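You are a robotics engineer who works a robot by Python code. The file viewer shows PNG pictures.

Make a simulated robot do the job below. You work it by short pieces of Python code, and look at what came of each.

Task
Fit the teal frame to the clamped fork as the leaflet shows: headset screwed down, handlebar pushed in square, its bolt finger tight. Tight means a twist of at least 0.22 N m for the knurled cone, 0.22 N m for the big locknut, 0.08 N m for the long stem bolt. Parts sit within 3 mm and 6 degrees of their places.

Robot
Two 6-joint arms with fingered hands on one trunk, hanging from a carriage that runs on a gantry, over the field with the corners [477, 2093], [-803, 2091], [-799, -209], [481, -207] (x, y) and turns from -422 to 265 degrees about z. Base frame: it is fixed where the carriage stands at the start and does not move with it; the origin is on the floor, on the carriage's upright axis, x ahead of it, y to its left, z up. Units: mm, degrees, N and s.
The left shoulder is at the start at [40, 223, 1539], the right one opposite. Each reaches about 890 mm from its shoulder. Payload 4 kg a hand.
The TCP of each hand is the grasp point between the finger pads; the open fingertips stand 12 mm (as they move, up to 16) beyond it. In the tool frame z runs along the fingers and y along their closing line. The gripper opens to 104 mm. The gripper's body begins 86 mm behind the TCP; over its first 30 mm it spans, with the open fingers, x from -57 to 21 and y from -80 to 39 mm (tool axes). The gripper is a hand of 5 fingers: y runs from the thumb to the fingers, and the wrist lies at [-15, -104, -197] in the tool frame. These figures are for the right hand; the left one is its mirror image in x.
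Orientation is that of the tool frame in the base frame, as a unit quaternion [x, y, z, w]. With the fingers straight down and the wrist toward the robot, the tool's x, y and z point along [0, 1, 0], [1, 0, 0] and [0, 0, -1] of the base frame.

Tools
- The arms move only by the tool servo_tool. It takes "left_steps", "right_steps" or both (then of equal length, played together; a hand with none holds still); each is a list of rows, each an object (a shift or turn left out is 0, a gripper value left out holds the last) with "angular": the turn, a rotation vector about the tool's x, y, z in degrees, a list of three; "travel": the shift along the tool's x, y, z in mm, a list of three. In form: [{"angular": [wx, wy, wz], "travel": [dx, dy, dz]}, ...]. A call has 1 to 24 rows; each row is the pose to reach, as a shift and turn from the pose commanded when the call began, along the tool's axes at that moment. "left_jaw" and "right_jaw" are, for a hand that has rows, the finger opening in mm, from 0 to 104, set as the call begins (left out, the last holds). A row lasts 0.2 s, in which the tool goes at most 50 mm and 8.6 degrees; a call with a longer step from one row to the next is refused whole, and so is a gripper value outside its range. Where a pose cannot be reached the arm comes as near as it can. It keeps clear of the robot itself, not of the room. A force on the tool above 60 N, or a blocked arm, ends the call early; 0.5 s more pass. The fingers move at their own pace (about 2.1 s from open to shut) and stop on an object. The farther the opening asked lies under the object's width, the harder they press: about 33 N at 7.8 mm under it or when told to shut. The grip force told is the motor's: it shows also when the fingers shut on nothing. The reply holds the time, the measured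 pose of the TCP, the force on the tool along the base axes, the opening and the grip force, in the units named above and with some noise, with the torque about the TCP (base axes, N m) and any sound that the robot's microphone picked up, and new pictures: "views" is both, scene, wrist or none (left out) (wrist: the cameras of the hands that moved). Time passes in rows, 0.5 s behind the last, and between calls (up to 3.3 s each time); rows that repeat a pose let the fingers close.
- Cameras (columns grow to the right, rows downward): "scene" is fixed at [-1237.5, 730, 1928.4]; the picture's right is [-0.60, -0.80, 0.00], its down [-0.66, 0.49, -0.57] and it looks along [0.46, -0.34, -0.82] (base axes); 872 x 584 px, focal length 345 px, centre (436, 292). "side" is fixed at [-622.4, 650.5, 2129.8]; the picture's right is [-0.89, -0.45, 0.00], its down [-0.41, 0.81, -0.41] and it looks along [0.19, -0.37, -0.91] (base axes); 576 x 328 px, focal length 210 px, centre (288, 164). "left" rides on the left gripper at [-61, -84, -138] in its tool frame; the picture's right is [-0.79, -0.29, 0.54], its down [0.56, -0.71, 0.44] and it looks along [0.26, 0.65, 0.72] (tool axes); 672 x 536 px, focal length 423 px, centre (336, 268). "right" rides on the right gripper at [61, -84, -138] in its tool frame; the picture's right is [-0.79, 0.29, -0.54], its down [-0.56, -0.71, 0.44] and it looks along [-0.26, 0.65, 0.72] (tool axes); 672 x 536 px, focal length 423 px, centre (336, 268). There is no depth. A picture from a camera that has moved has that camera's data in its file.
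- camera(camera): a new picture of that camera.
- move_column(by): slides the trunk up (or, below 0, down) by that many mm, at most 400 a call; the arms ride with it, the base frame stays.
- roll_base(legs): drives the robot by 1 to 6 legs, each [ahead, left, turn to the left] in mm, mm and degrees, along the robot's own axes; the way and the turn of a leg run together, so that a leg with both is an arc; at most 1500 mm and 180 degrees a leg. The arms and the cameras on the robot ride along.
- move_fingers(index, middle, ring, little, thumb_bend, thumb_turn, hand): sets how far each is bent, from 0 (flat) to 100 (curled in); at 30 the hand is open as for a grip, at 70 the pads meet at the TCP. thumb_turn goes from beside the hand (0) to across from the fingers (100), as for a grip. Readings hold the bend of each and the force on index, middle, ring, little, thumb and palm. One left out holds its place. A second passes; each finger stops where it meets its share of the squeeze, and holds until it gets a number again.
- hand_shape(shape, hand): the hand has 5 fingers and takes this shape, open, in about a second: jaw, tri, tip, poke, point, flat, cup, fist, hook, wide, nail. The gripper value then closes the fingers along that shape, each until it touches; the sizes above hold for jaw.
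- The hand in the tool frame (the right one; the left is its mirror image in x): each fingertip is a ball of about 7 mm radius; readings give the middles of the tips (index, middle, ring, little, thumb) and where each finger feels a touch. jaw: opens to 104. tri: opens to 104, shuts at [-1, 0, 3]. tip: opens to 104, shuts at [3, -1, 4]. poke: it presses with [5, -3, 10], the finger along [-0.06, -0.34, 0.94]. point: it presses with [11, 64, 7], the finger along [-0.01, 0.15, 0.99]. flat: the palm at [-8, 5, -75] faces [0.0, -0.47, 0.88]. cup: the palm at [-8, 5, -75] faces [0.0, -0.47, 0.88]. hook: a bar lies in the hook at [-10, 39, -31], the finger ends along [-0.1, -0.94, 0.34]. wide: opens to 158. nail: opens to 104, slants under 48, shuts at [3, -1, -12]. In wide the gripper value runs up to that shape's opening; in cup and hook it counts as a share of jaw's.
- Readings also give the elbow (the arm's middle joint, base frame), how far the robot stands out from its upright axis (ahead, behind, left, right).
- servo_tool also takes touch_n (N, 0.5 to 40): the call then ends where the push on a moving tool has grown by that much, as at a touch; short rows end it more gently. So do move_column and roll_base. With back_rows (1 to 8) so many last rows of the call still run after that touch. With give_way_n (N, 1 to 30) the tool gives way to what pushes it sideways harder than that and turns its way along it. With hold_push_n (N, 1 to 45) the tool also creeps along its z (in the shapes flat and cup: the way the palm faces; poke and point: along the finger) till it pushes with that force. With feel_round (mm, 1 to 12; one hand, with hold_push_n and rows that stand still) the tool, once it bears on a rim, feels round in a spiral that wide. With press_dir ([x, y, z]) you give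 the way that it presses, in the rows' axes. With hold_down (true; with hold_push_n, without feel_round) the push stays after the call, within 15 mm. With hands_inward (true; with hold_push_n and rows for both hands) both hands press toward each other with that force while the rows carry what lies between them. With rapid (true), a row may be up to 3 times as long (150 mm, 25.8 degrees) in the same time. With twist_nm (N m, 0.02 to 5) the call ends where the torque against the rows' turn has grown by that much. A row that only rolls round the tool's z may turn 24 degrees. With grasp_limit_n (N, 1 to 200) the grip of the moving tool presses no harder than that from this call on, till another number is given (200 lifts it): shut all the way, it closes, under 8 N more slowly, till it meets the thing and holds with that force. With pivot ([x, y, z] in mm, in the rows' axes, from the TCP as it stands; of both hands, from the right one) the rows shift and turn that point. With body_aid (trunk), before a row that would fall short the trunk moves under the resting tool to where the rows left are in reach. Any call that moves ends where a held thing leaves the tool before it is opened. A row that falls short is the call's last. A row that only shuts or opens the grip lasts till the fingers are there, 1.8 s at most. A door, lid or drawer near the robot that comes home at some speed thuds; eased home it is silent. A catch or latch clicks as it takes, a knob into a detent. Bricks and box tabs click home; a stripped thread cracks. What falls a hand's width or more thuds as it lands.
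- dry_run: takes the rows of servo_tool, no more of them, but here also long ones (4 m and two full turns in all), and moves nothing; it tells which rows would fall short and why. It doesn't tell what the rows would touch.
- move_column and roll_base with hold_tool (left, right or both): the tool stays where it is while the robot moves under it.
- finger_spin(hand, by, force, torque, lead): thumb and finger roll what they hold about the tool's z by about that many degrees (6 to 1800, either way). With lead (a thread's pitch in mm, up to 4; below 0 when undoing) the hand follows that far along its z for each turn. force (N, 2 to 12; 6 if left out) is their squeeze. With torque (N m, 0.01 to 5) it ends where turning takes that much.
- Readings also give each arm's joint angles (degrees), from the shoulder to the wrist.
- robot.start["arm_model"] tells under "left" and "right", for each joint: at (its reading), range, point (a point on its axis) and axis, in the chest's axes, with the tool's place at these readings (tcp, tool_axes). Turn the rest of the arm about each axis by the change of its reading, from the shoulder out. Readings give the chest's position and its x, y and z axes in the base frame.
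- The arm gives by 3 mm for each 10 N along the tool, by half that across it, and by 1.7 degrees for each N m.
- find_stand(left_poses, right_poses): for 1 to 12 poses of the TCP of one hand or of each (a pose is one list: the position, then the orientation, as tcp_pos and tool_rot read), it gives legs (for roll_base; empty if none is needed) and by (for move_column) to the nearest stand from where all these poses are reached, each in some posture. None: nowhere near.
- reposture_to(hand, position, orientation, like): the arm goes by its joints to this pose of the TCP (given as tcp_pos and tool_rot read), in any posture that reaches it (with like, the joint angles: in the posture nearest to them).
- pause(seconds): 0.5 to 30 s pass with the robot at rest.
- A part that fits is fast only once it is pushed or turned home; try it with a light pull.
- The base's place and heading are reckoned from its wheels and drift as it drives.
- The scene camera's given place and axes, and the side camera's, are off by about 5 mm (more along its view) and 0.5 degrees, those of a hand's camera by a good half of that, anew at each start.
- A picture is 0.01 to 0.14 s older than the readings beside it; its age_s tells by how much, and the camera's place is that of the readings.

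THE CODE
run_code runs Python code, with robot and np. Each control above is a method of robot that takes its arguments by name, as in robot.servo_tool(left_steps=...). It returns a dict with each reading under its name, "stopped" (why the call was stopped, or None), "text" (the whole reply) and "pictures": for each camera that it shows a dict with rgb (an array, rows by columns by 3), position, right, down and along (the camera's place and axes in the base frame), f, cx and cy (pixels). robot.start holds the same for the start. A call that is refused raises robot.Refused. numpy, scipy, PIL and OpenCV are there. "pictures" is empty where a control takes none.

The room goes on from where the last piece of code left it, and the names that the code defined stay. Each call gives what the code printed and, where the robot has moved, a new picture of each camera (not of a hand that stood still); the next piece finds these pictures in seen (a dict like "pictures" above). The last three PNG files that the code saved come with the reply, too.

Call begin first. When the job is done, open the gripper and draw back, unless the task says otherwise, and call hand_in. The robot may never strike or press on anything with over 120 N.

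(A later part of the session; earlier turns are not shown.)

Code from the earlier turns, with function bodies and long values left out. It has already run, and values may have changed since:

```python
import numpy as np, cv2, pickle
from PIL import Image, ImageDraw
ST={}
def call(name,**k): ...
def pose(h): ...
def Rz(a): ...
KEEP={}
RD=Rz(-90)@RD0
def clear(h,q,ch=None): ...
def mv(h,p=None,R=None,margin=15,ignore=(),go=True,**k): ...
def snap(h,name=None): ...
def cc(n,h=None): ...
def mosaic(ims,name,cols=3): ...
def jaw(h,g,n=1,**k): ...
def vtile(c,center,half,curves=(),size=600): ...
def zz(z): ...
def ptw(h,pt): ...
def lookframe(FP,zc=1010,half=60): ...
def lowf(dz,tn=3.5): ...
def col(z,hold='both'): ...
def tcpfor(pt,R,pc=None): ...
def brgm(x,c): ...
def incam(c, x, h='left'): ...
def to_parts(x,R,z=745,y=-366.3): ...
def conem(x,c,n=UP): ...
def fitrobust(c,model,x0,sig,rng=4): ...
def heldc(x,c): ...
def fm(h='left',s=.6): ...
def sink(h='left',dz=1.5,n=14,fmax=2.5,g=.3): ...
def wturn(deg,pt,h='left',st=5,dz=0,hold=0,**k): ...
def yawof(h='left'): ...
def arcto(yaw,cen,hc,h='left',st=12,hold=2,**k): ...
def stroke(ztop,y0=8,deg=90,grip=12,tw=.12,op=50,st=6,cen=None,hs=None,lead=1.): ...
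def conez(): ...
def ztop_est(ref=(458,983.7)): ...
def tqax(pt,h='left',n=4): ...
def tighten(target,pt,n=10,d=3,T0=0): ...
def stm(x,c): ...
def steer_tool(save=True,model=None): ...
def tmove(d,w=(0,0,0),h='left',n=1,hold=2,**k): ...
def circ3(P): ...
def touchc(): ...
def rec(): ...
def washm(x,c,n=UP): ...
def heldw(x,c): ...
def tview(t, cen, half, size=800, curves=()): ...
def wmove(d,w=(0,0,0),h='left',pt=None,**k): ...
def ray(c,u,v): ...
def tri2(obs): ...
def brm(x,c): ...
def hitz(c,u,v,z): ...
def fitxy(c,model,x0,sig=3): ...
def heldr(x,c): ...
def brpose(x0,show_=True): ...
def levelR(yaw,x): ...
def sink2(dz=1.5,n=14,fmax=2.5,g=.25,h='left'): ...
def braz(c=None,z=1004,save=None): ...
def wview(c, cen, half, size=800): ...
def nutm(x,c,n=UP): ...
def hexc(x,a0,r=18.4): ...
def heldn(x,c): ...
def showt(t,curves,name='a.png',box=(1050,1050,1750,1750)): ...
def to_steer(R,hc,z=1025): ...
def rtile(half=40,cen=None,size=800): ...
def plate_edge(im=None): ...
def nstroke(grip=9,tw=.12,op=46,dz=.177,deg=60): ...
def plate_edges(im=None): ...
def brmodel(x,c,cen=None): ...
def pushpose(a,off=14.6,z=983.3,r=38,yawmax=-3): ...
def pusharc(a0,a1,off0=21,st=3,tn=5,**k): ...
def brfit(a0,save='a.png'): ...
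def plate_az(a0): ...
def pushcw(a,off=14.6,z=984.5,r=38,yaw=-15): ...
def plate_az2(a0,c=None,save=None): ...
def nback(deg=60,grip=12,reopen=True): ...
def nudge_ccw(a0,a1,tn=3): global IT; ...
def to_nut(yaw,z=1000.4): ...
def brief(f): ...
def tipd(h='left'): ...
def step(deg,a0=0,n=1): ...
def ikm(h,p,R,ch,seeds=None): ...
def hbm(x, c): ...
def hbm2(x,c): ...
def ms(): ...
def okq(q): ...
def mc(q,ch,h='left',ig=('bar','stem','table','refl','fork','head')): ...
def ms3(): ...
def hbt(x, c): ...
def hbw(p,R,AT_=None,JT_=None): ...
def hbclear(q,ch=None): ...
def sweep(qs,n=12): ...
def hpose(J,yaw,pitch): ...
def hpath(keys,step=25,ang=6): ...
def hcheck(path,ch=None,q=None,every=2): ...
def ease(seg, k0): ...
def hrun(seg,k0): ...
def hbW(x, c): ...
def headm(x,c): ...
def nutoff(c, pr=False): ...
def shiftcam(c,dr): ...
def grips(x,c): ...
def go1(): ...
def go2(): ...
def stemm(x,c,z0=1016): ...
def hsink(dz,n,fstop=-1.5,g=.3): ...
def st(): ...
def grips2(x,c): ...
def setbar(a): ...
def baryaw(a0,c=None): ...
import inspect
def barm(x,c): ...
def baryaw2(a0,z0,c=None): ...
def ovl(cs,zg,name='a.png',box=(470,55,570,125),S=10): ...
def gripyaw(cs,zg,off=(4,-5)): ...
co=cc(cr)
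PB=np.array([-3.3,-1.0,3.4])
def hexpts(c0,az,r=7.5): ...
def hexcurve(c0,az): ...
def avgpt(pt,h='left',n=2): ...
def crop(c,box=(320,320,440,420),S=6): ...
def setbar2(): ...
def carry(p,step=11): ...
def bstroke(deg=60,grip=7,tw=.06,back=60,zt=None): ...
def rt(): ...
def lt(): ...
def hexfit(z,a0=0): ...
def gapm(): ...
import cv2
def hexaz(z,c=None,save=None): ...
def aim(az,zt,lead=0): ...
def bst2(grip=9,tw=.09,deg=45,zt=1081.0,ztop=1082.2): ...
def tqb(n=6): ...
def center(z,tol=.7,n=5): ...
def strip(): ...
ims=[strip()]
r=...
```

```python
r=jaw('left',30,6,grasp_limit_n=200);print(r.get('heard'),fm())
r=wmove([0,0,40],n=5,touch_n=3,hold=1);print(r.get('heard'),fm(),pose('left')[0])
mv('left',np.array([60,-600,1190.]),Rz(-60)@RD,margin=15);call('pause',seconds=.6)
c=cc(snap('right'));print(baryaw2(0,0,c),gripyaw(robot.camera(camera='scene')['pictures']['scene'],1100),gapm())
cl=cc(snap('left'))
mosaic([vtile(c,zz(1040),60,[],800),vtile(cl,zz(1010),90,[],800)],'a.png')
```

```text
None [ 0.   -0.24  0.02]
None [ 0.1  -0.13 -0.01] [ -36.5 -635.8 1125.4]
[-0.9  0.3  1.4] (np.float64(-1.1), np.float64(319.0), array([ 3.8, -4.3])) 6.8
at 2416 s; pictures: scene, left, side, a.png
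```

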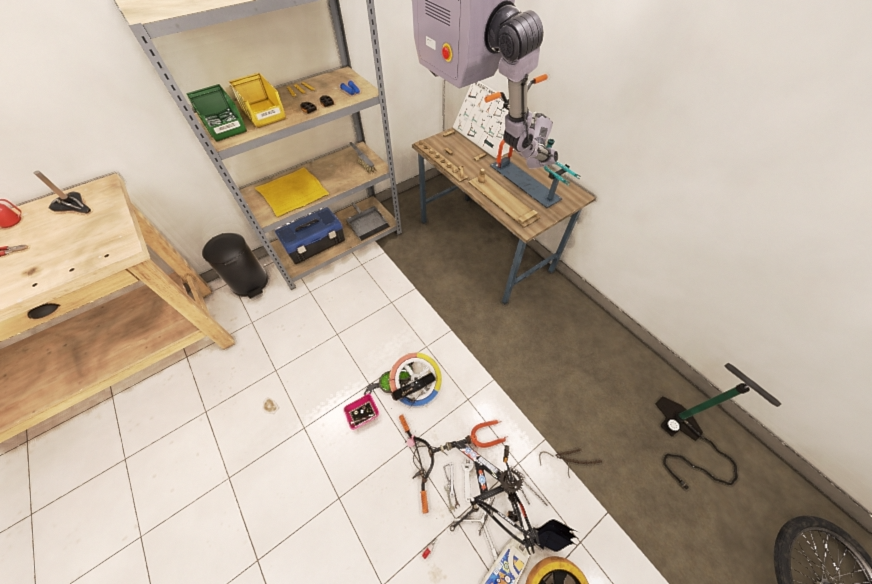

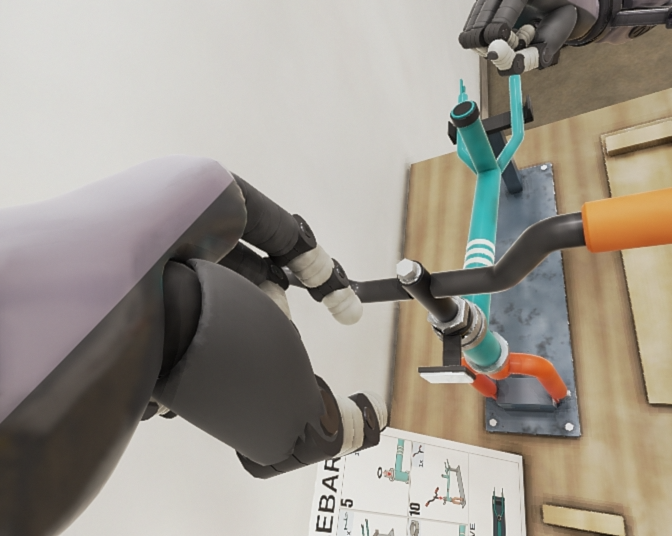

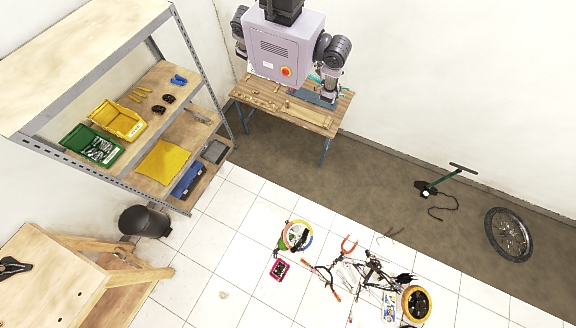

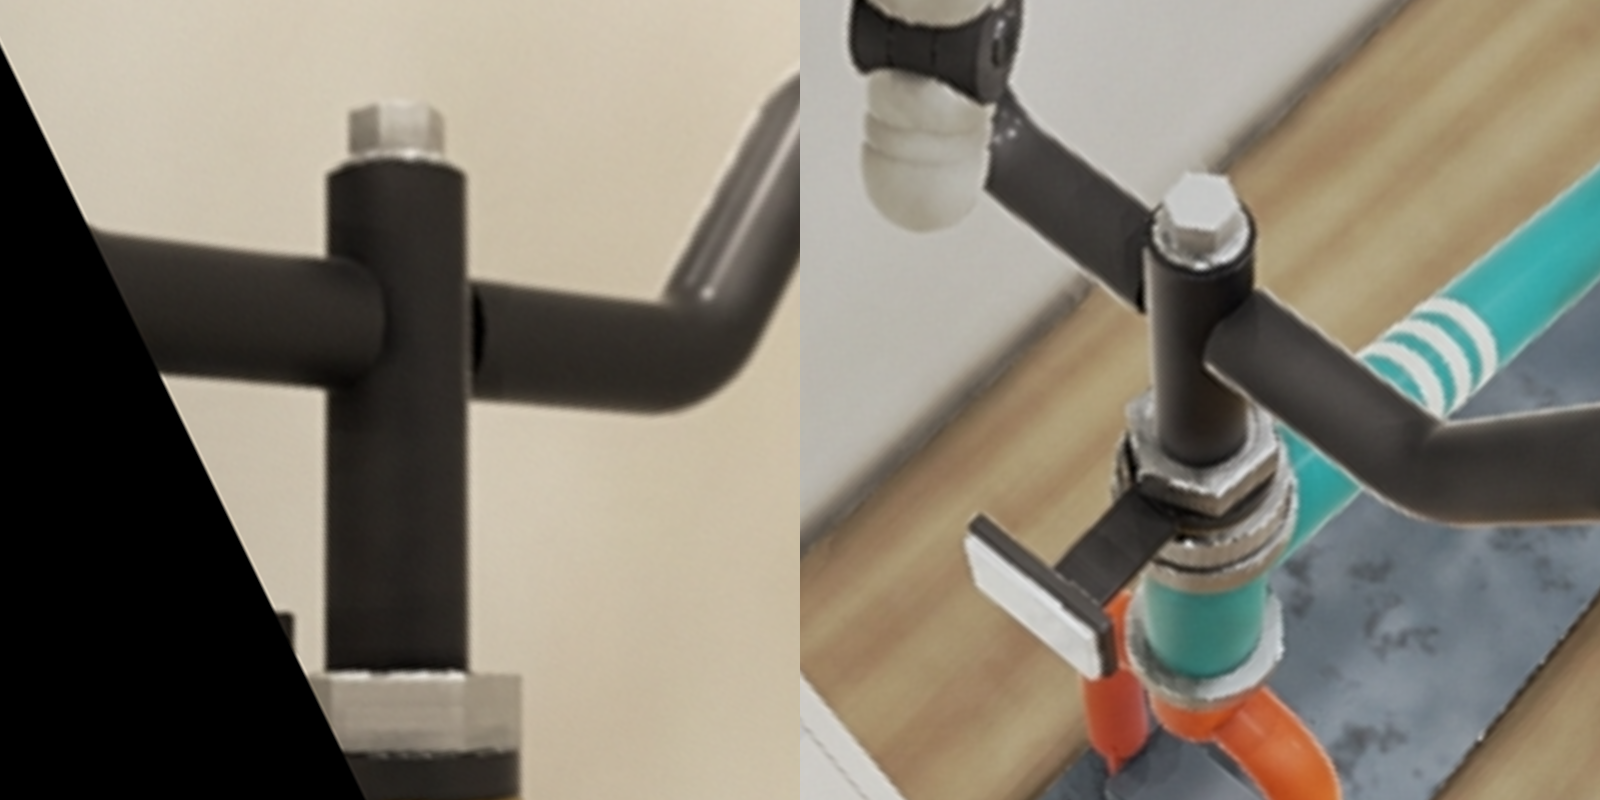

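```python
print(list(KEEP.keys())[:40]);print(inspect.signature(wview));print(brief(wview)[:600])
import glob;print(glob.glob('*.png')[:60])
```

```text
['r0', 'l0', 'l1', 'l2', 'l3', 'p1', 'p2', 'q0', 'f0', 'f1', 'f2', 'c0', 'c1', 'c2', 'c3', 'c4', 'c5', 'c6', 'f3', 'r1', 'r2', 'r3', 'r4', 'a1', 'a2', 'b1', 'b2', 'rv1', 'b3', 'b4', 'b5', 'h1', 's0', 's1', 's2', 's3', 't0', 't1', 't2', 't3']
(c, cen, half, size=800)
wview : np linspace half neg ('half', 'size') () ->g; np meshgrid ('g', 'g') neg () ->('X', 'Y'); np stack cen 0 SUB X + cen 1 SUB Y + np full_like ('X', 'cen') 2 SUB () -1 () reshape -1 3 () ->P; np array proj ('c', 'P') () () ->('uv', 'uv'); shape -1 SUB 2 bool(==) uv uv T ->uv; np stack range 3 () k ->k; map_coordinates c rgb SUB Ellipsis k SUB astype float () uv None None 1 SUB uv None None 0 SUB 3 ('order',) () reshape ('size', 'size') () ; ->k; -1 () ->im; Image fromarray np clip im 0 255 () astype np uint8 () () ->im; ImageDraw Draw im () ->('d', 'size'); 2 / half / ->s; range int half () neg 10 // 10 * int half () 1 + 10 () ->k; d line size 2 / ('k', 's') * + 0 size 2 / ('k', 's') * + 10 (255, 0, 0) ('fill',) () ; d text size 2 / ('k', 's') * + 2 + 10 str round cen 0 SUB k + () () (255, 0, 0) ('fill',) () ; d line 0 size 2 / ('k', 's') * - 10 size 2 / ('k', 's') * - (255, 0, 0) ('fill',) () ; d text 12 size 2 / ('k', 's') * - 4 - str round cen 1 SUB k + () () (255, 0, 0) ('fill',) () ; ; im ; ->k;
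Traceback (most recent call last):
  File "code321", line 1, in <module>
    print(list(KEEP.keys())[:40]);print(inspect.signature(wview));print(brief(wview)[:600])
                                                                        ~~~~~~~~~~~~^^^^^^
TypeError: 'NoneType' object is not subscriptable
at 2416 s; pictures: none, as the robot has not moved
```

```python
def leaf(c,W=1500,H=1150):
    s,t=np.meshgrid(np.linspace(450,35,W),np.linspace(1.03,-.03,H))
    P=np.stack([s,-650-165*t,655+267*t],-1)-c['position'];d=P@c['along']
    u=c['cx']+c['f']*(P@c['right'])/d;v=c['cy']+c['f']*(P@c['down'])/d
    vis=((d>0)&(u>0)&(u<c['rgb'].shape[1])&(v>0)&(v<c['rgb'].shape[0])).mean()
    return cv2.remap(np.clip(c['rgb'],0,255).astype(np.uint8),u.astype(np.float32),v.astype(np.float32),cv2.INTER_CUBIC),vis,d.mean()
sc=[]
for k,c in KEEP.items():
    try:
        _,vis,d=leaf(c,60,45)
        if vis>.5:sc.append((k,round(vis,2),round(d)))
    except Exception as e: pass
print(sc)
```

```text
[('r0', np.float64(0.77), 592), ('l0', np.float64(1.0), 721), ('l1', np.float64(0.88), 420), ('l2', np.float64(0.52), 253), ('l3', np.float64(0.85), 296), ('q0', np.float64(0.77), 434), ('f1', np.float64(0.68), 596), ('f2', np.float64(0.8), 455), ('c0', np.float64(0.81), 455), ('c2', np.float64(0.97), 412), ('c3', np.float64(0.73), 424), ('c6', np.float64(0.76), 456), ('f3', np.float64(0.63), 683), ('r4', np.float64(1.0), 495), ('a1', np.float64(1.0), 583), ('b1', np.float64(0.97), 405), ('b2', np.float64(0.74), 341), ('rv1', np.float64(1.0), 583), ('h1', np.float64(0.89), 476), ('s3', np.float64(1.0), 517), ('t1', np.float64(0.85), 538), ('t4', np.float64(0.91), 517), ('t6', np.float64(1.0), 552), ('t7', np.float64(0.65), 478), ('g0l', np.float64(0.65), 478), ('g1l', np.float64(0.65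), 478), ('g5l', np.float64(0.65), 478), ('g6l', np.float64(0.65), 478), ('g7l', np.float64(0.65), 478), ('u2', np.float64(0.6), 687), ('v1', np.float64(1.0), 783), ('hc1r', np.float64(1.0), 585), ('hc3r1', np.float64(1.0), 586), ('hd1', np.float64(1.0), 585), ('bo1', np.float64(0.64), 456), ('bo3', np.float64(0.84), 526)]
at 2416 s; pictures: none, as the robot has not moved
```

```python
Image.fromarray(leaf(KEEP['l3'])[0]).save('a.png');Image.fromarray(leaf(KEEP['l2'])[0]).save('b.png')
```

```text
at 2416 s; pictures: a.png, b.png
```

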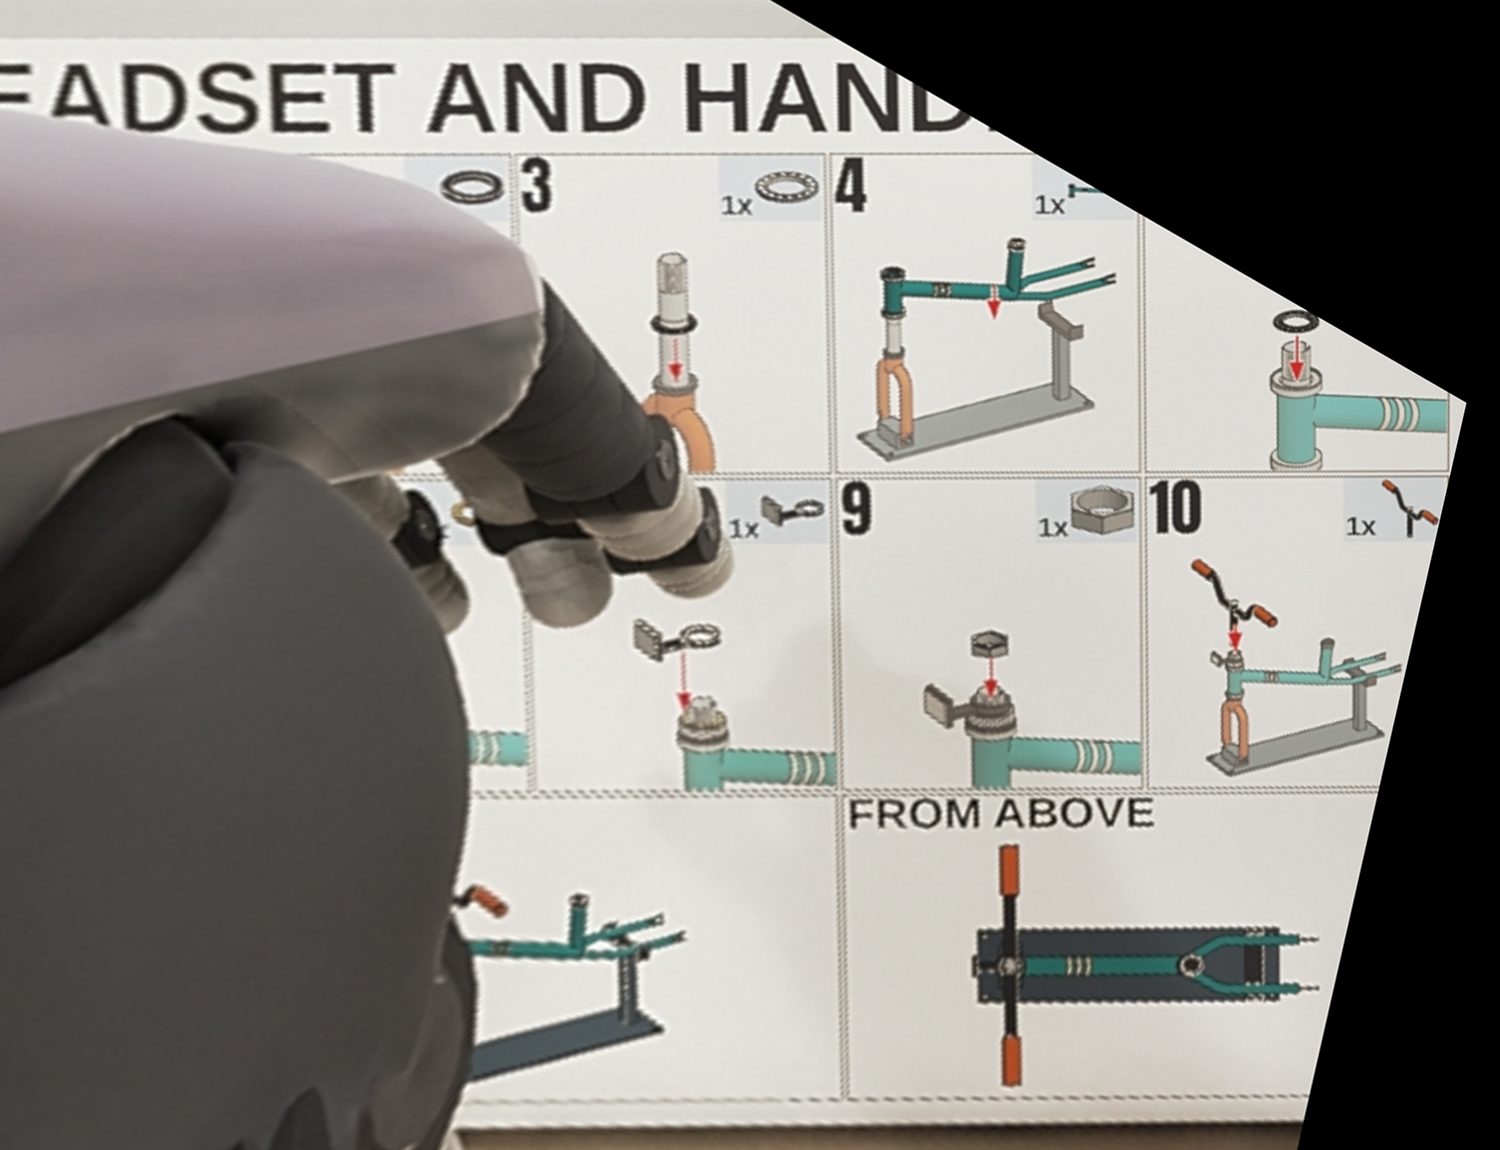

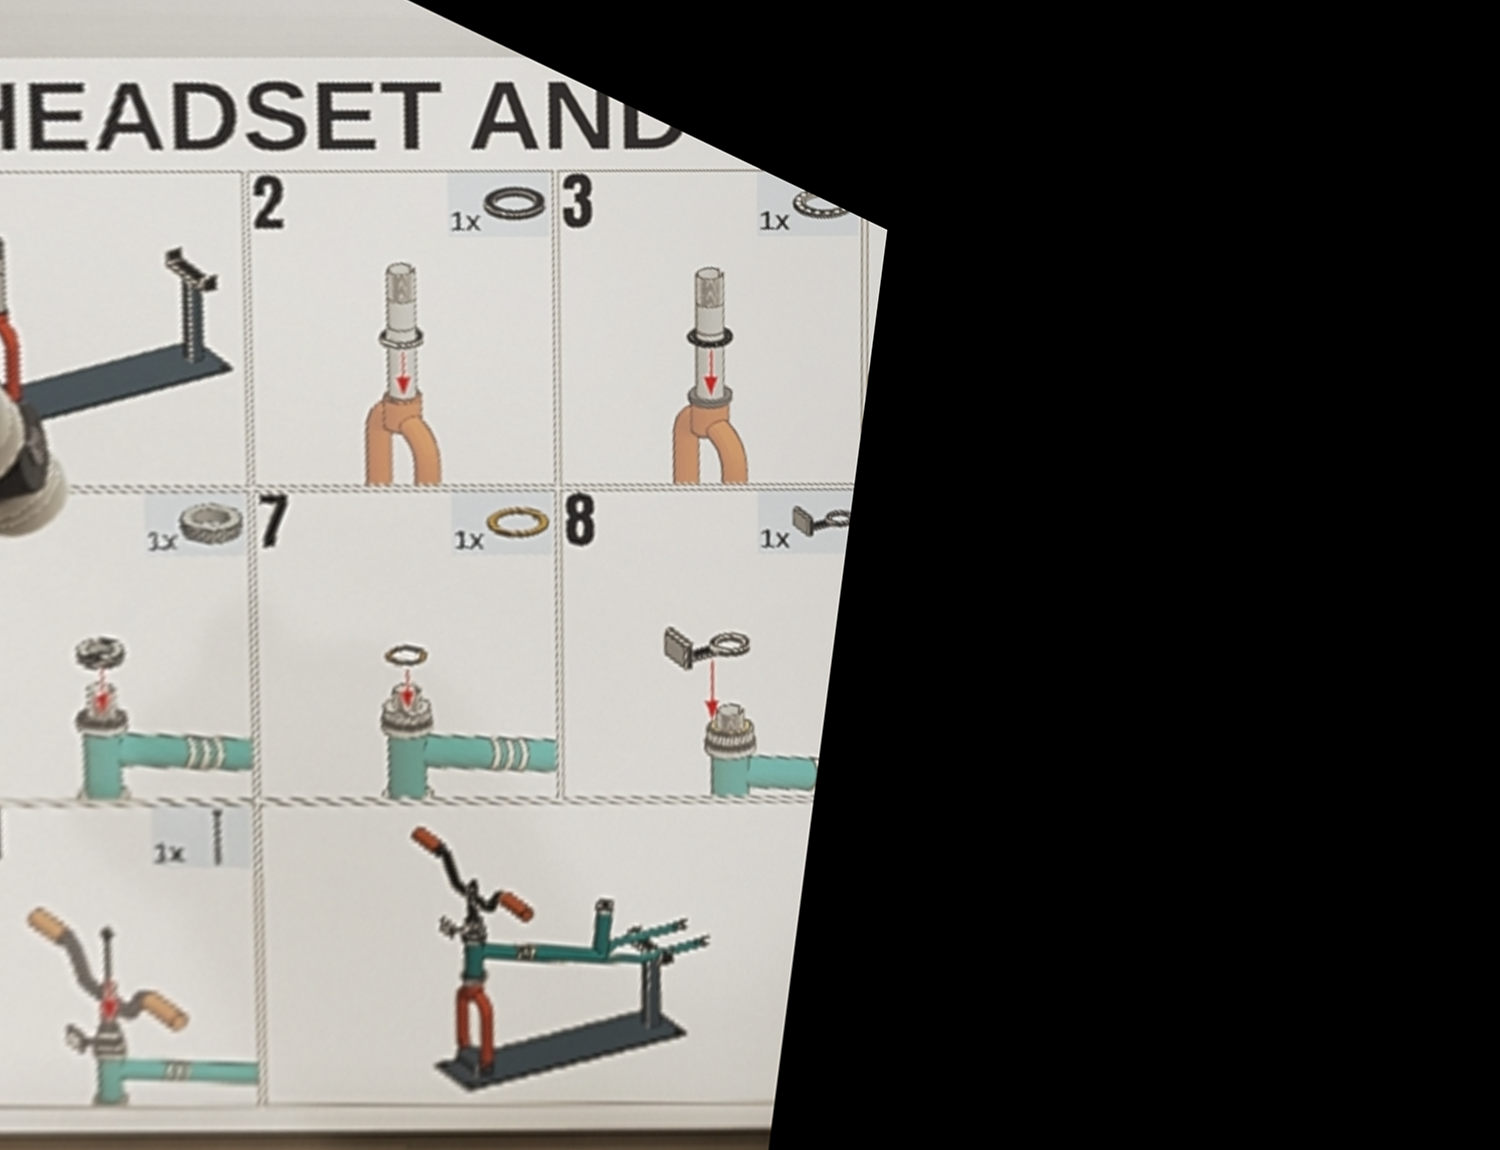

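```python
cn=cc(snap('right'));cl=cc(snap('left'))
a=vtile(co,zz(995),25,[],500);b=vtile(cn,zz(995),25,[],500)
w1=wview(cl,np.array([0,-633.5,1009.]),50,500);w2=wview(cl,np.array([-38.5,-633.5,1050.]),75,500)
w3=wview(cl,np.array([-310,-633.5,955.]),60,500);w4=wview(cl,np.array([-420,-633.5,845.]),130,500)
mosaic([a,b,w1,w2,w3,w4],'a.png')
```

```text
at 2416 s; pictures: a.png
```

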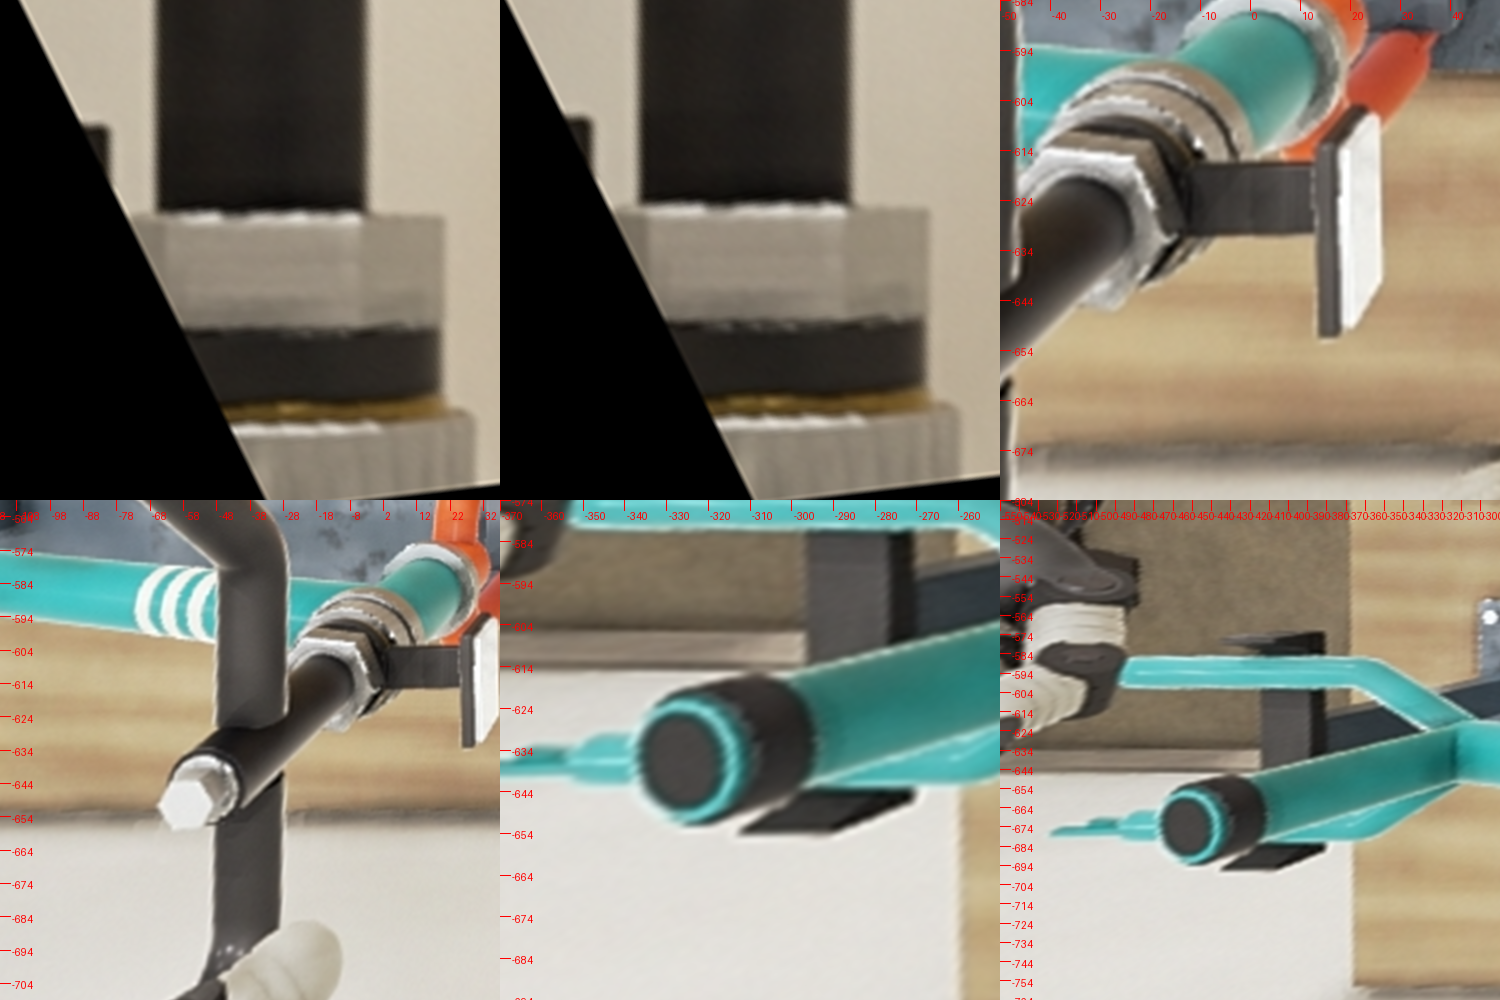

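```python
mv('left',np.array([150,-520,1230.]),Rz(-60)@RD,margin=25)
p,R=pose('right')
mv('right',p+[-70,110,70],R,margin=25)
call('hand_shape',shape='jaw',hand='left');call('hand_shape',shape='jaw',hand='right')
jaw('left',90,6);jaw('right',90,6)
print(fm('left'),fm('right'),pose('left')[0],pose('right')[0],ST['left_finger_gap'],ST['right_finger_gap'])
for h in('left','right'):
    m=clear(h,np.array(ST[h+'_joint angles']));k=min(m,key=lambda k:m[k][0]);print(h,k,round(m[k][0]))
call('pause',seconds=3)
cs=robot.camera(camera='scene')['pictures']['scene'];print(gripyaw(cs,1100))
Image.fromarray(cs['rgb']).crop((400,40,620,240)).resize((1100,1000),Image.BICUBIC).save('a.png')
```

```text
mv left [ 150. -520. 1230.] q [ -1.  70.   0. 120.  92. -68. -34.] ikerr 0.0 {'shelf': (39, 19)} 
[0.08 0.27 0.18] [-0.3   0.11  0.21] [ 151.4 -521.3 1230.6] [-299.6 -476.2 1130.9] 88.4 90.2
left shelf 38
right seat 185
(np.float64(-1.3), np.float64(329.0), array([ 3. , -4.1]))
at 2428 s; pictures: scene, right, left, side, a.png
```

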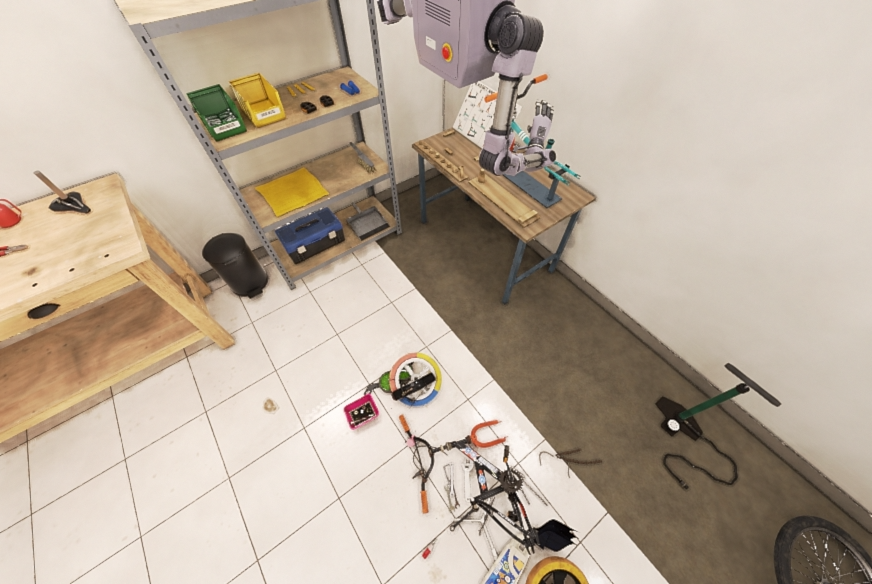

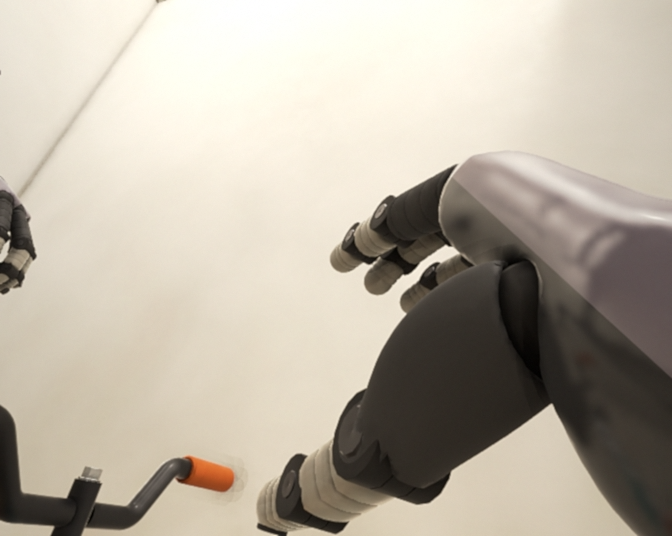

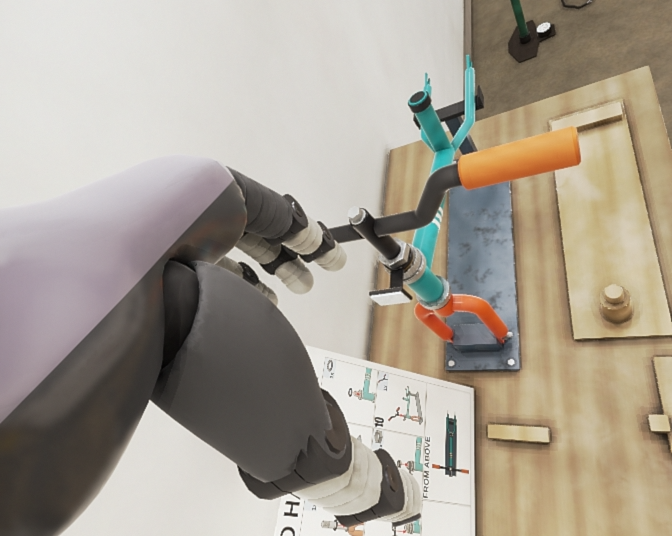

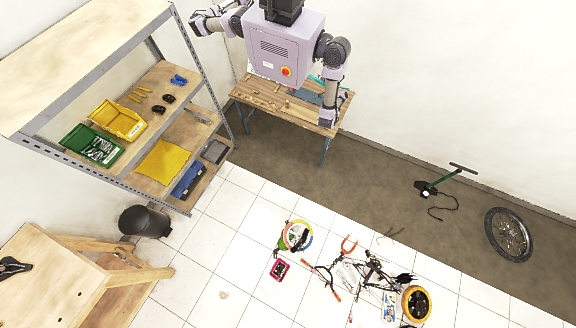

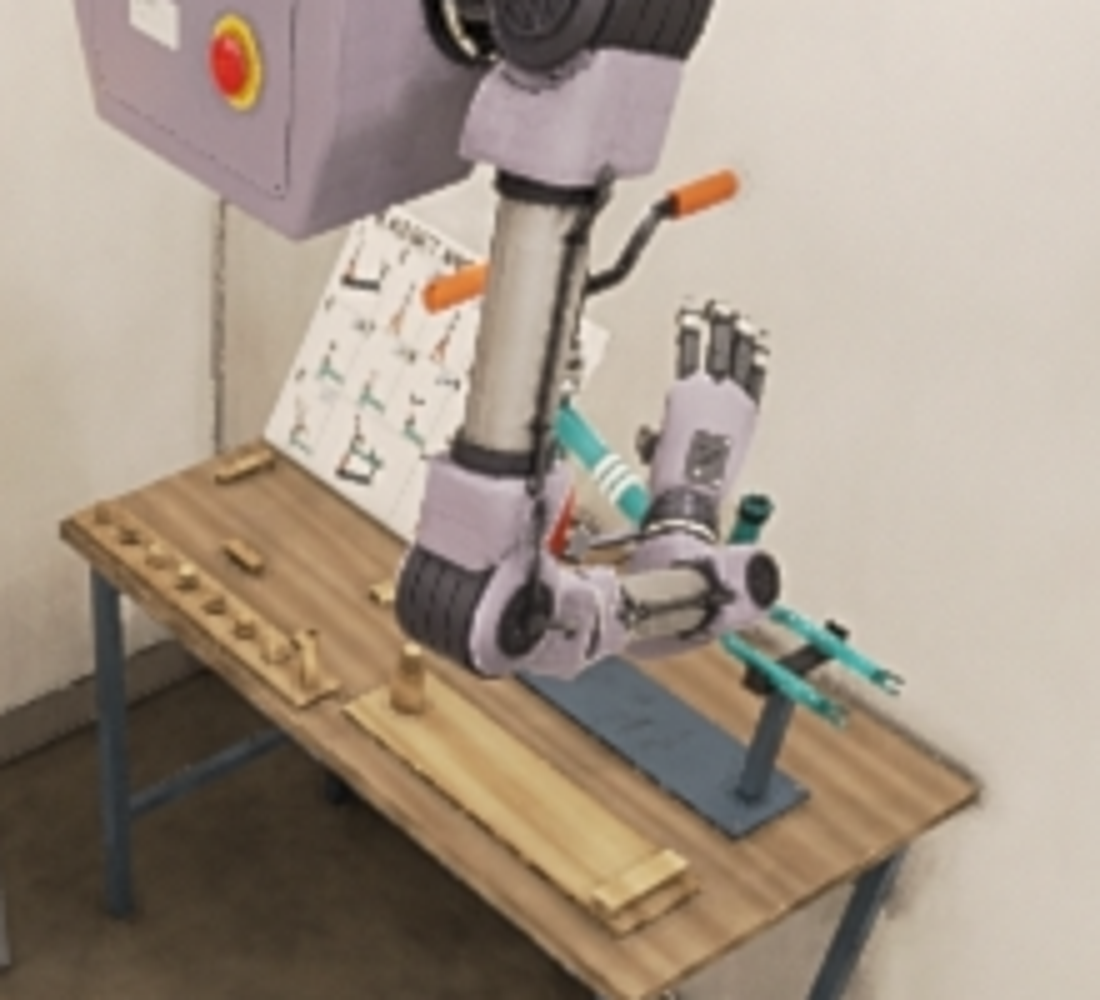

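Request:
hand_in()

```text
Handed in.
```

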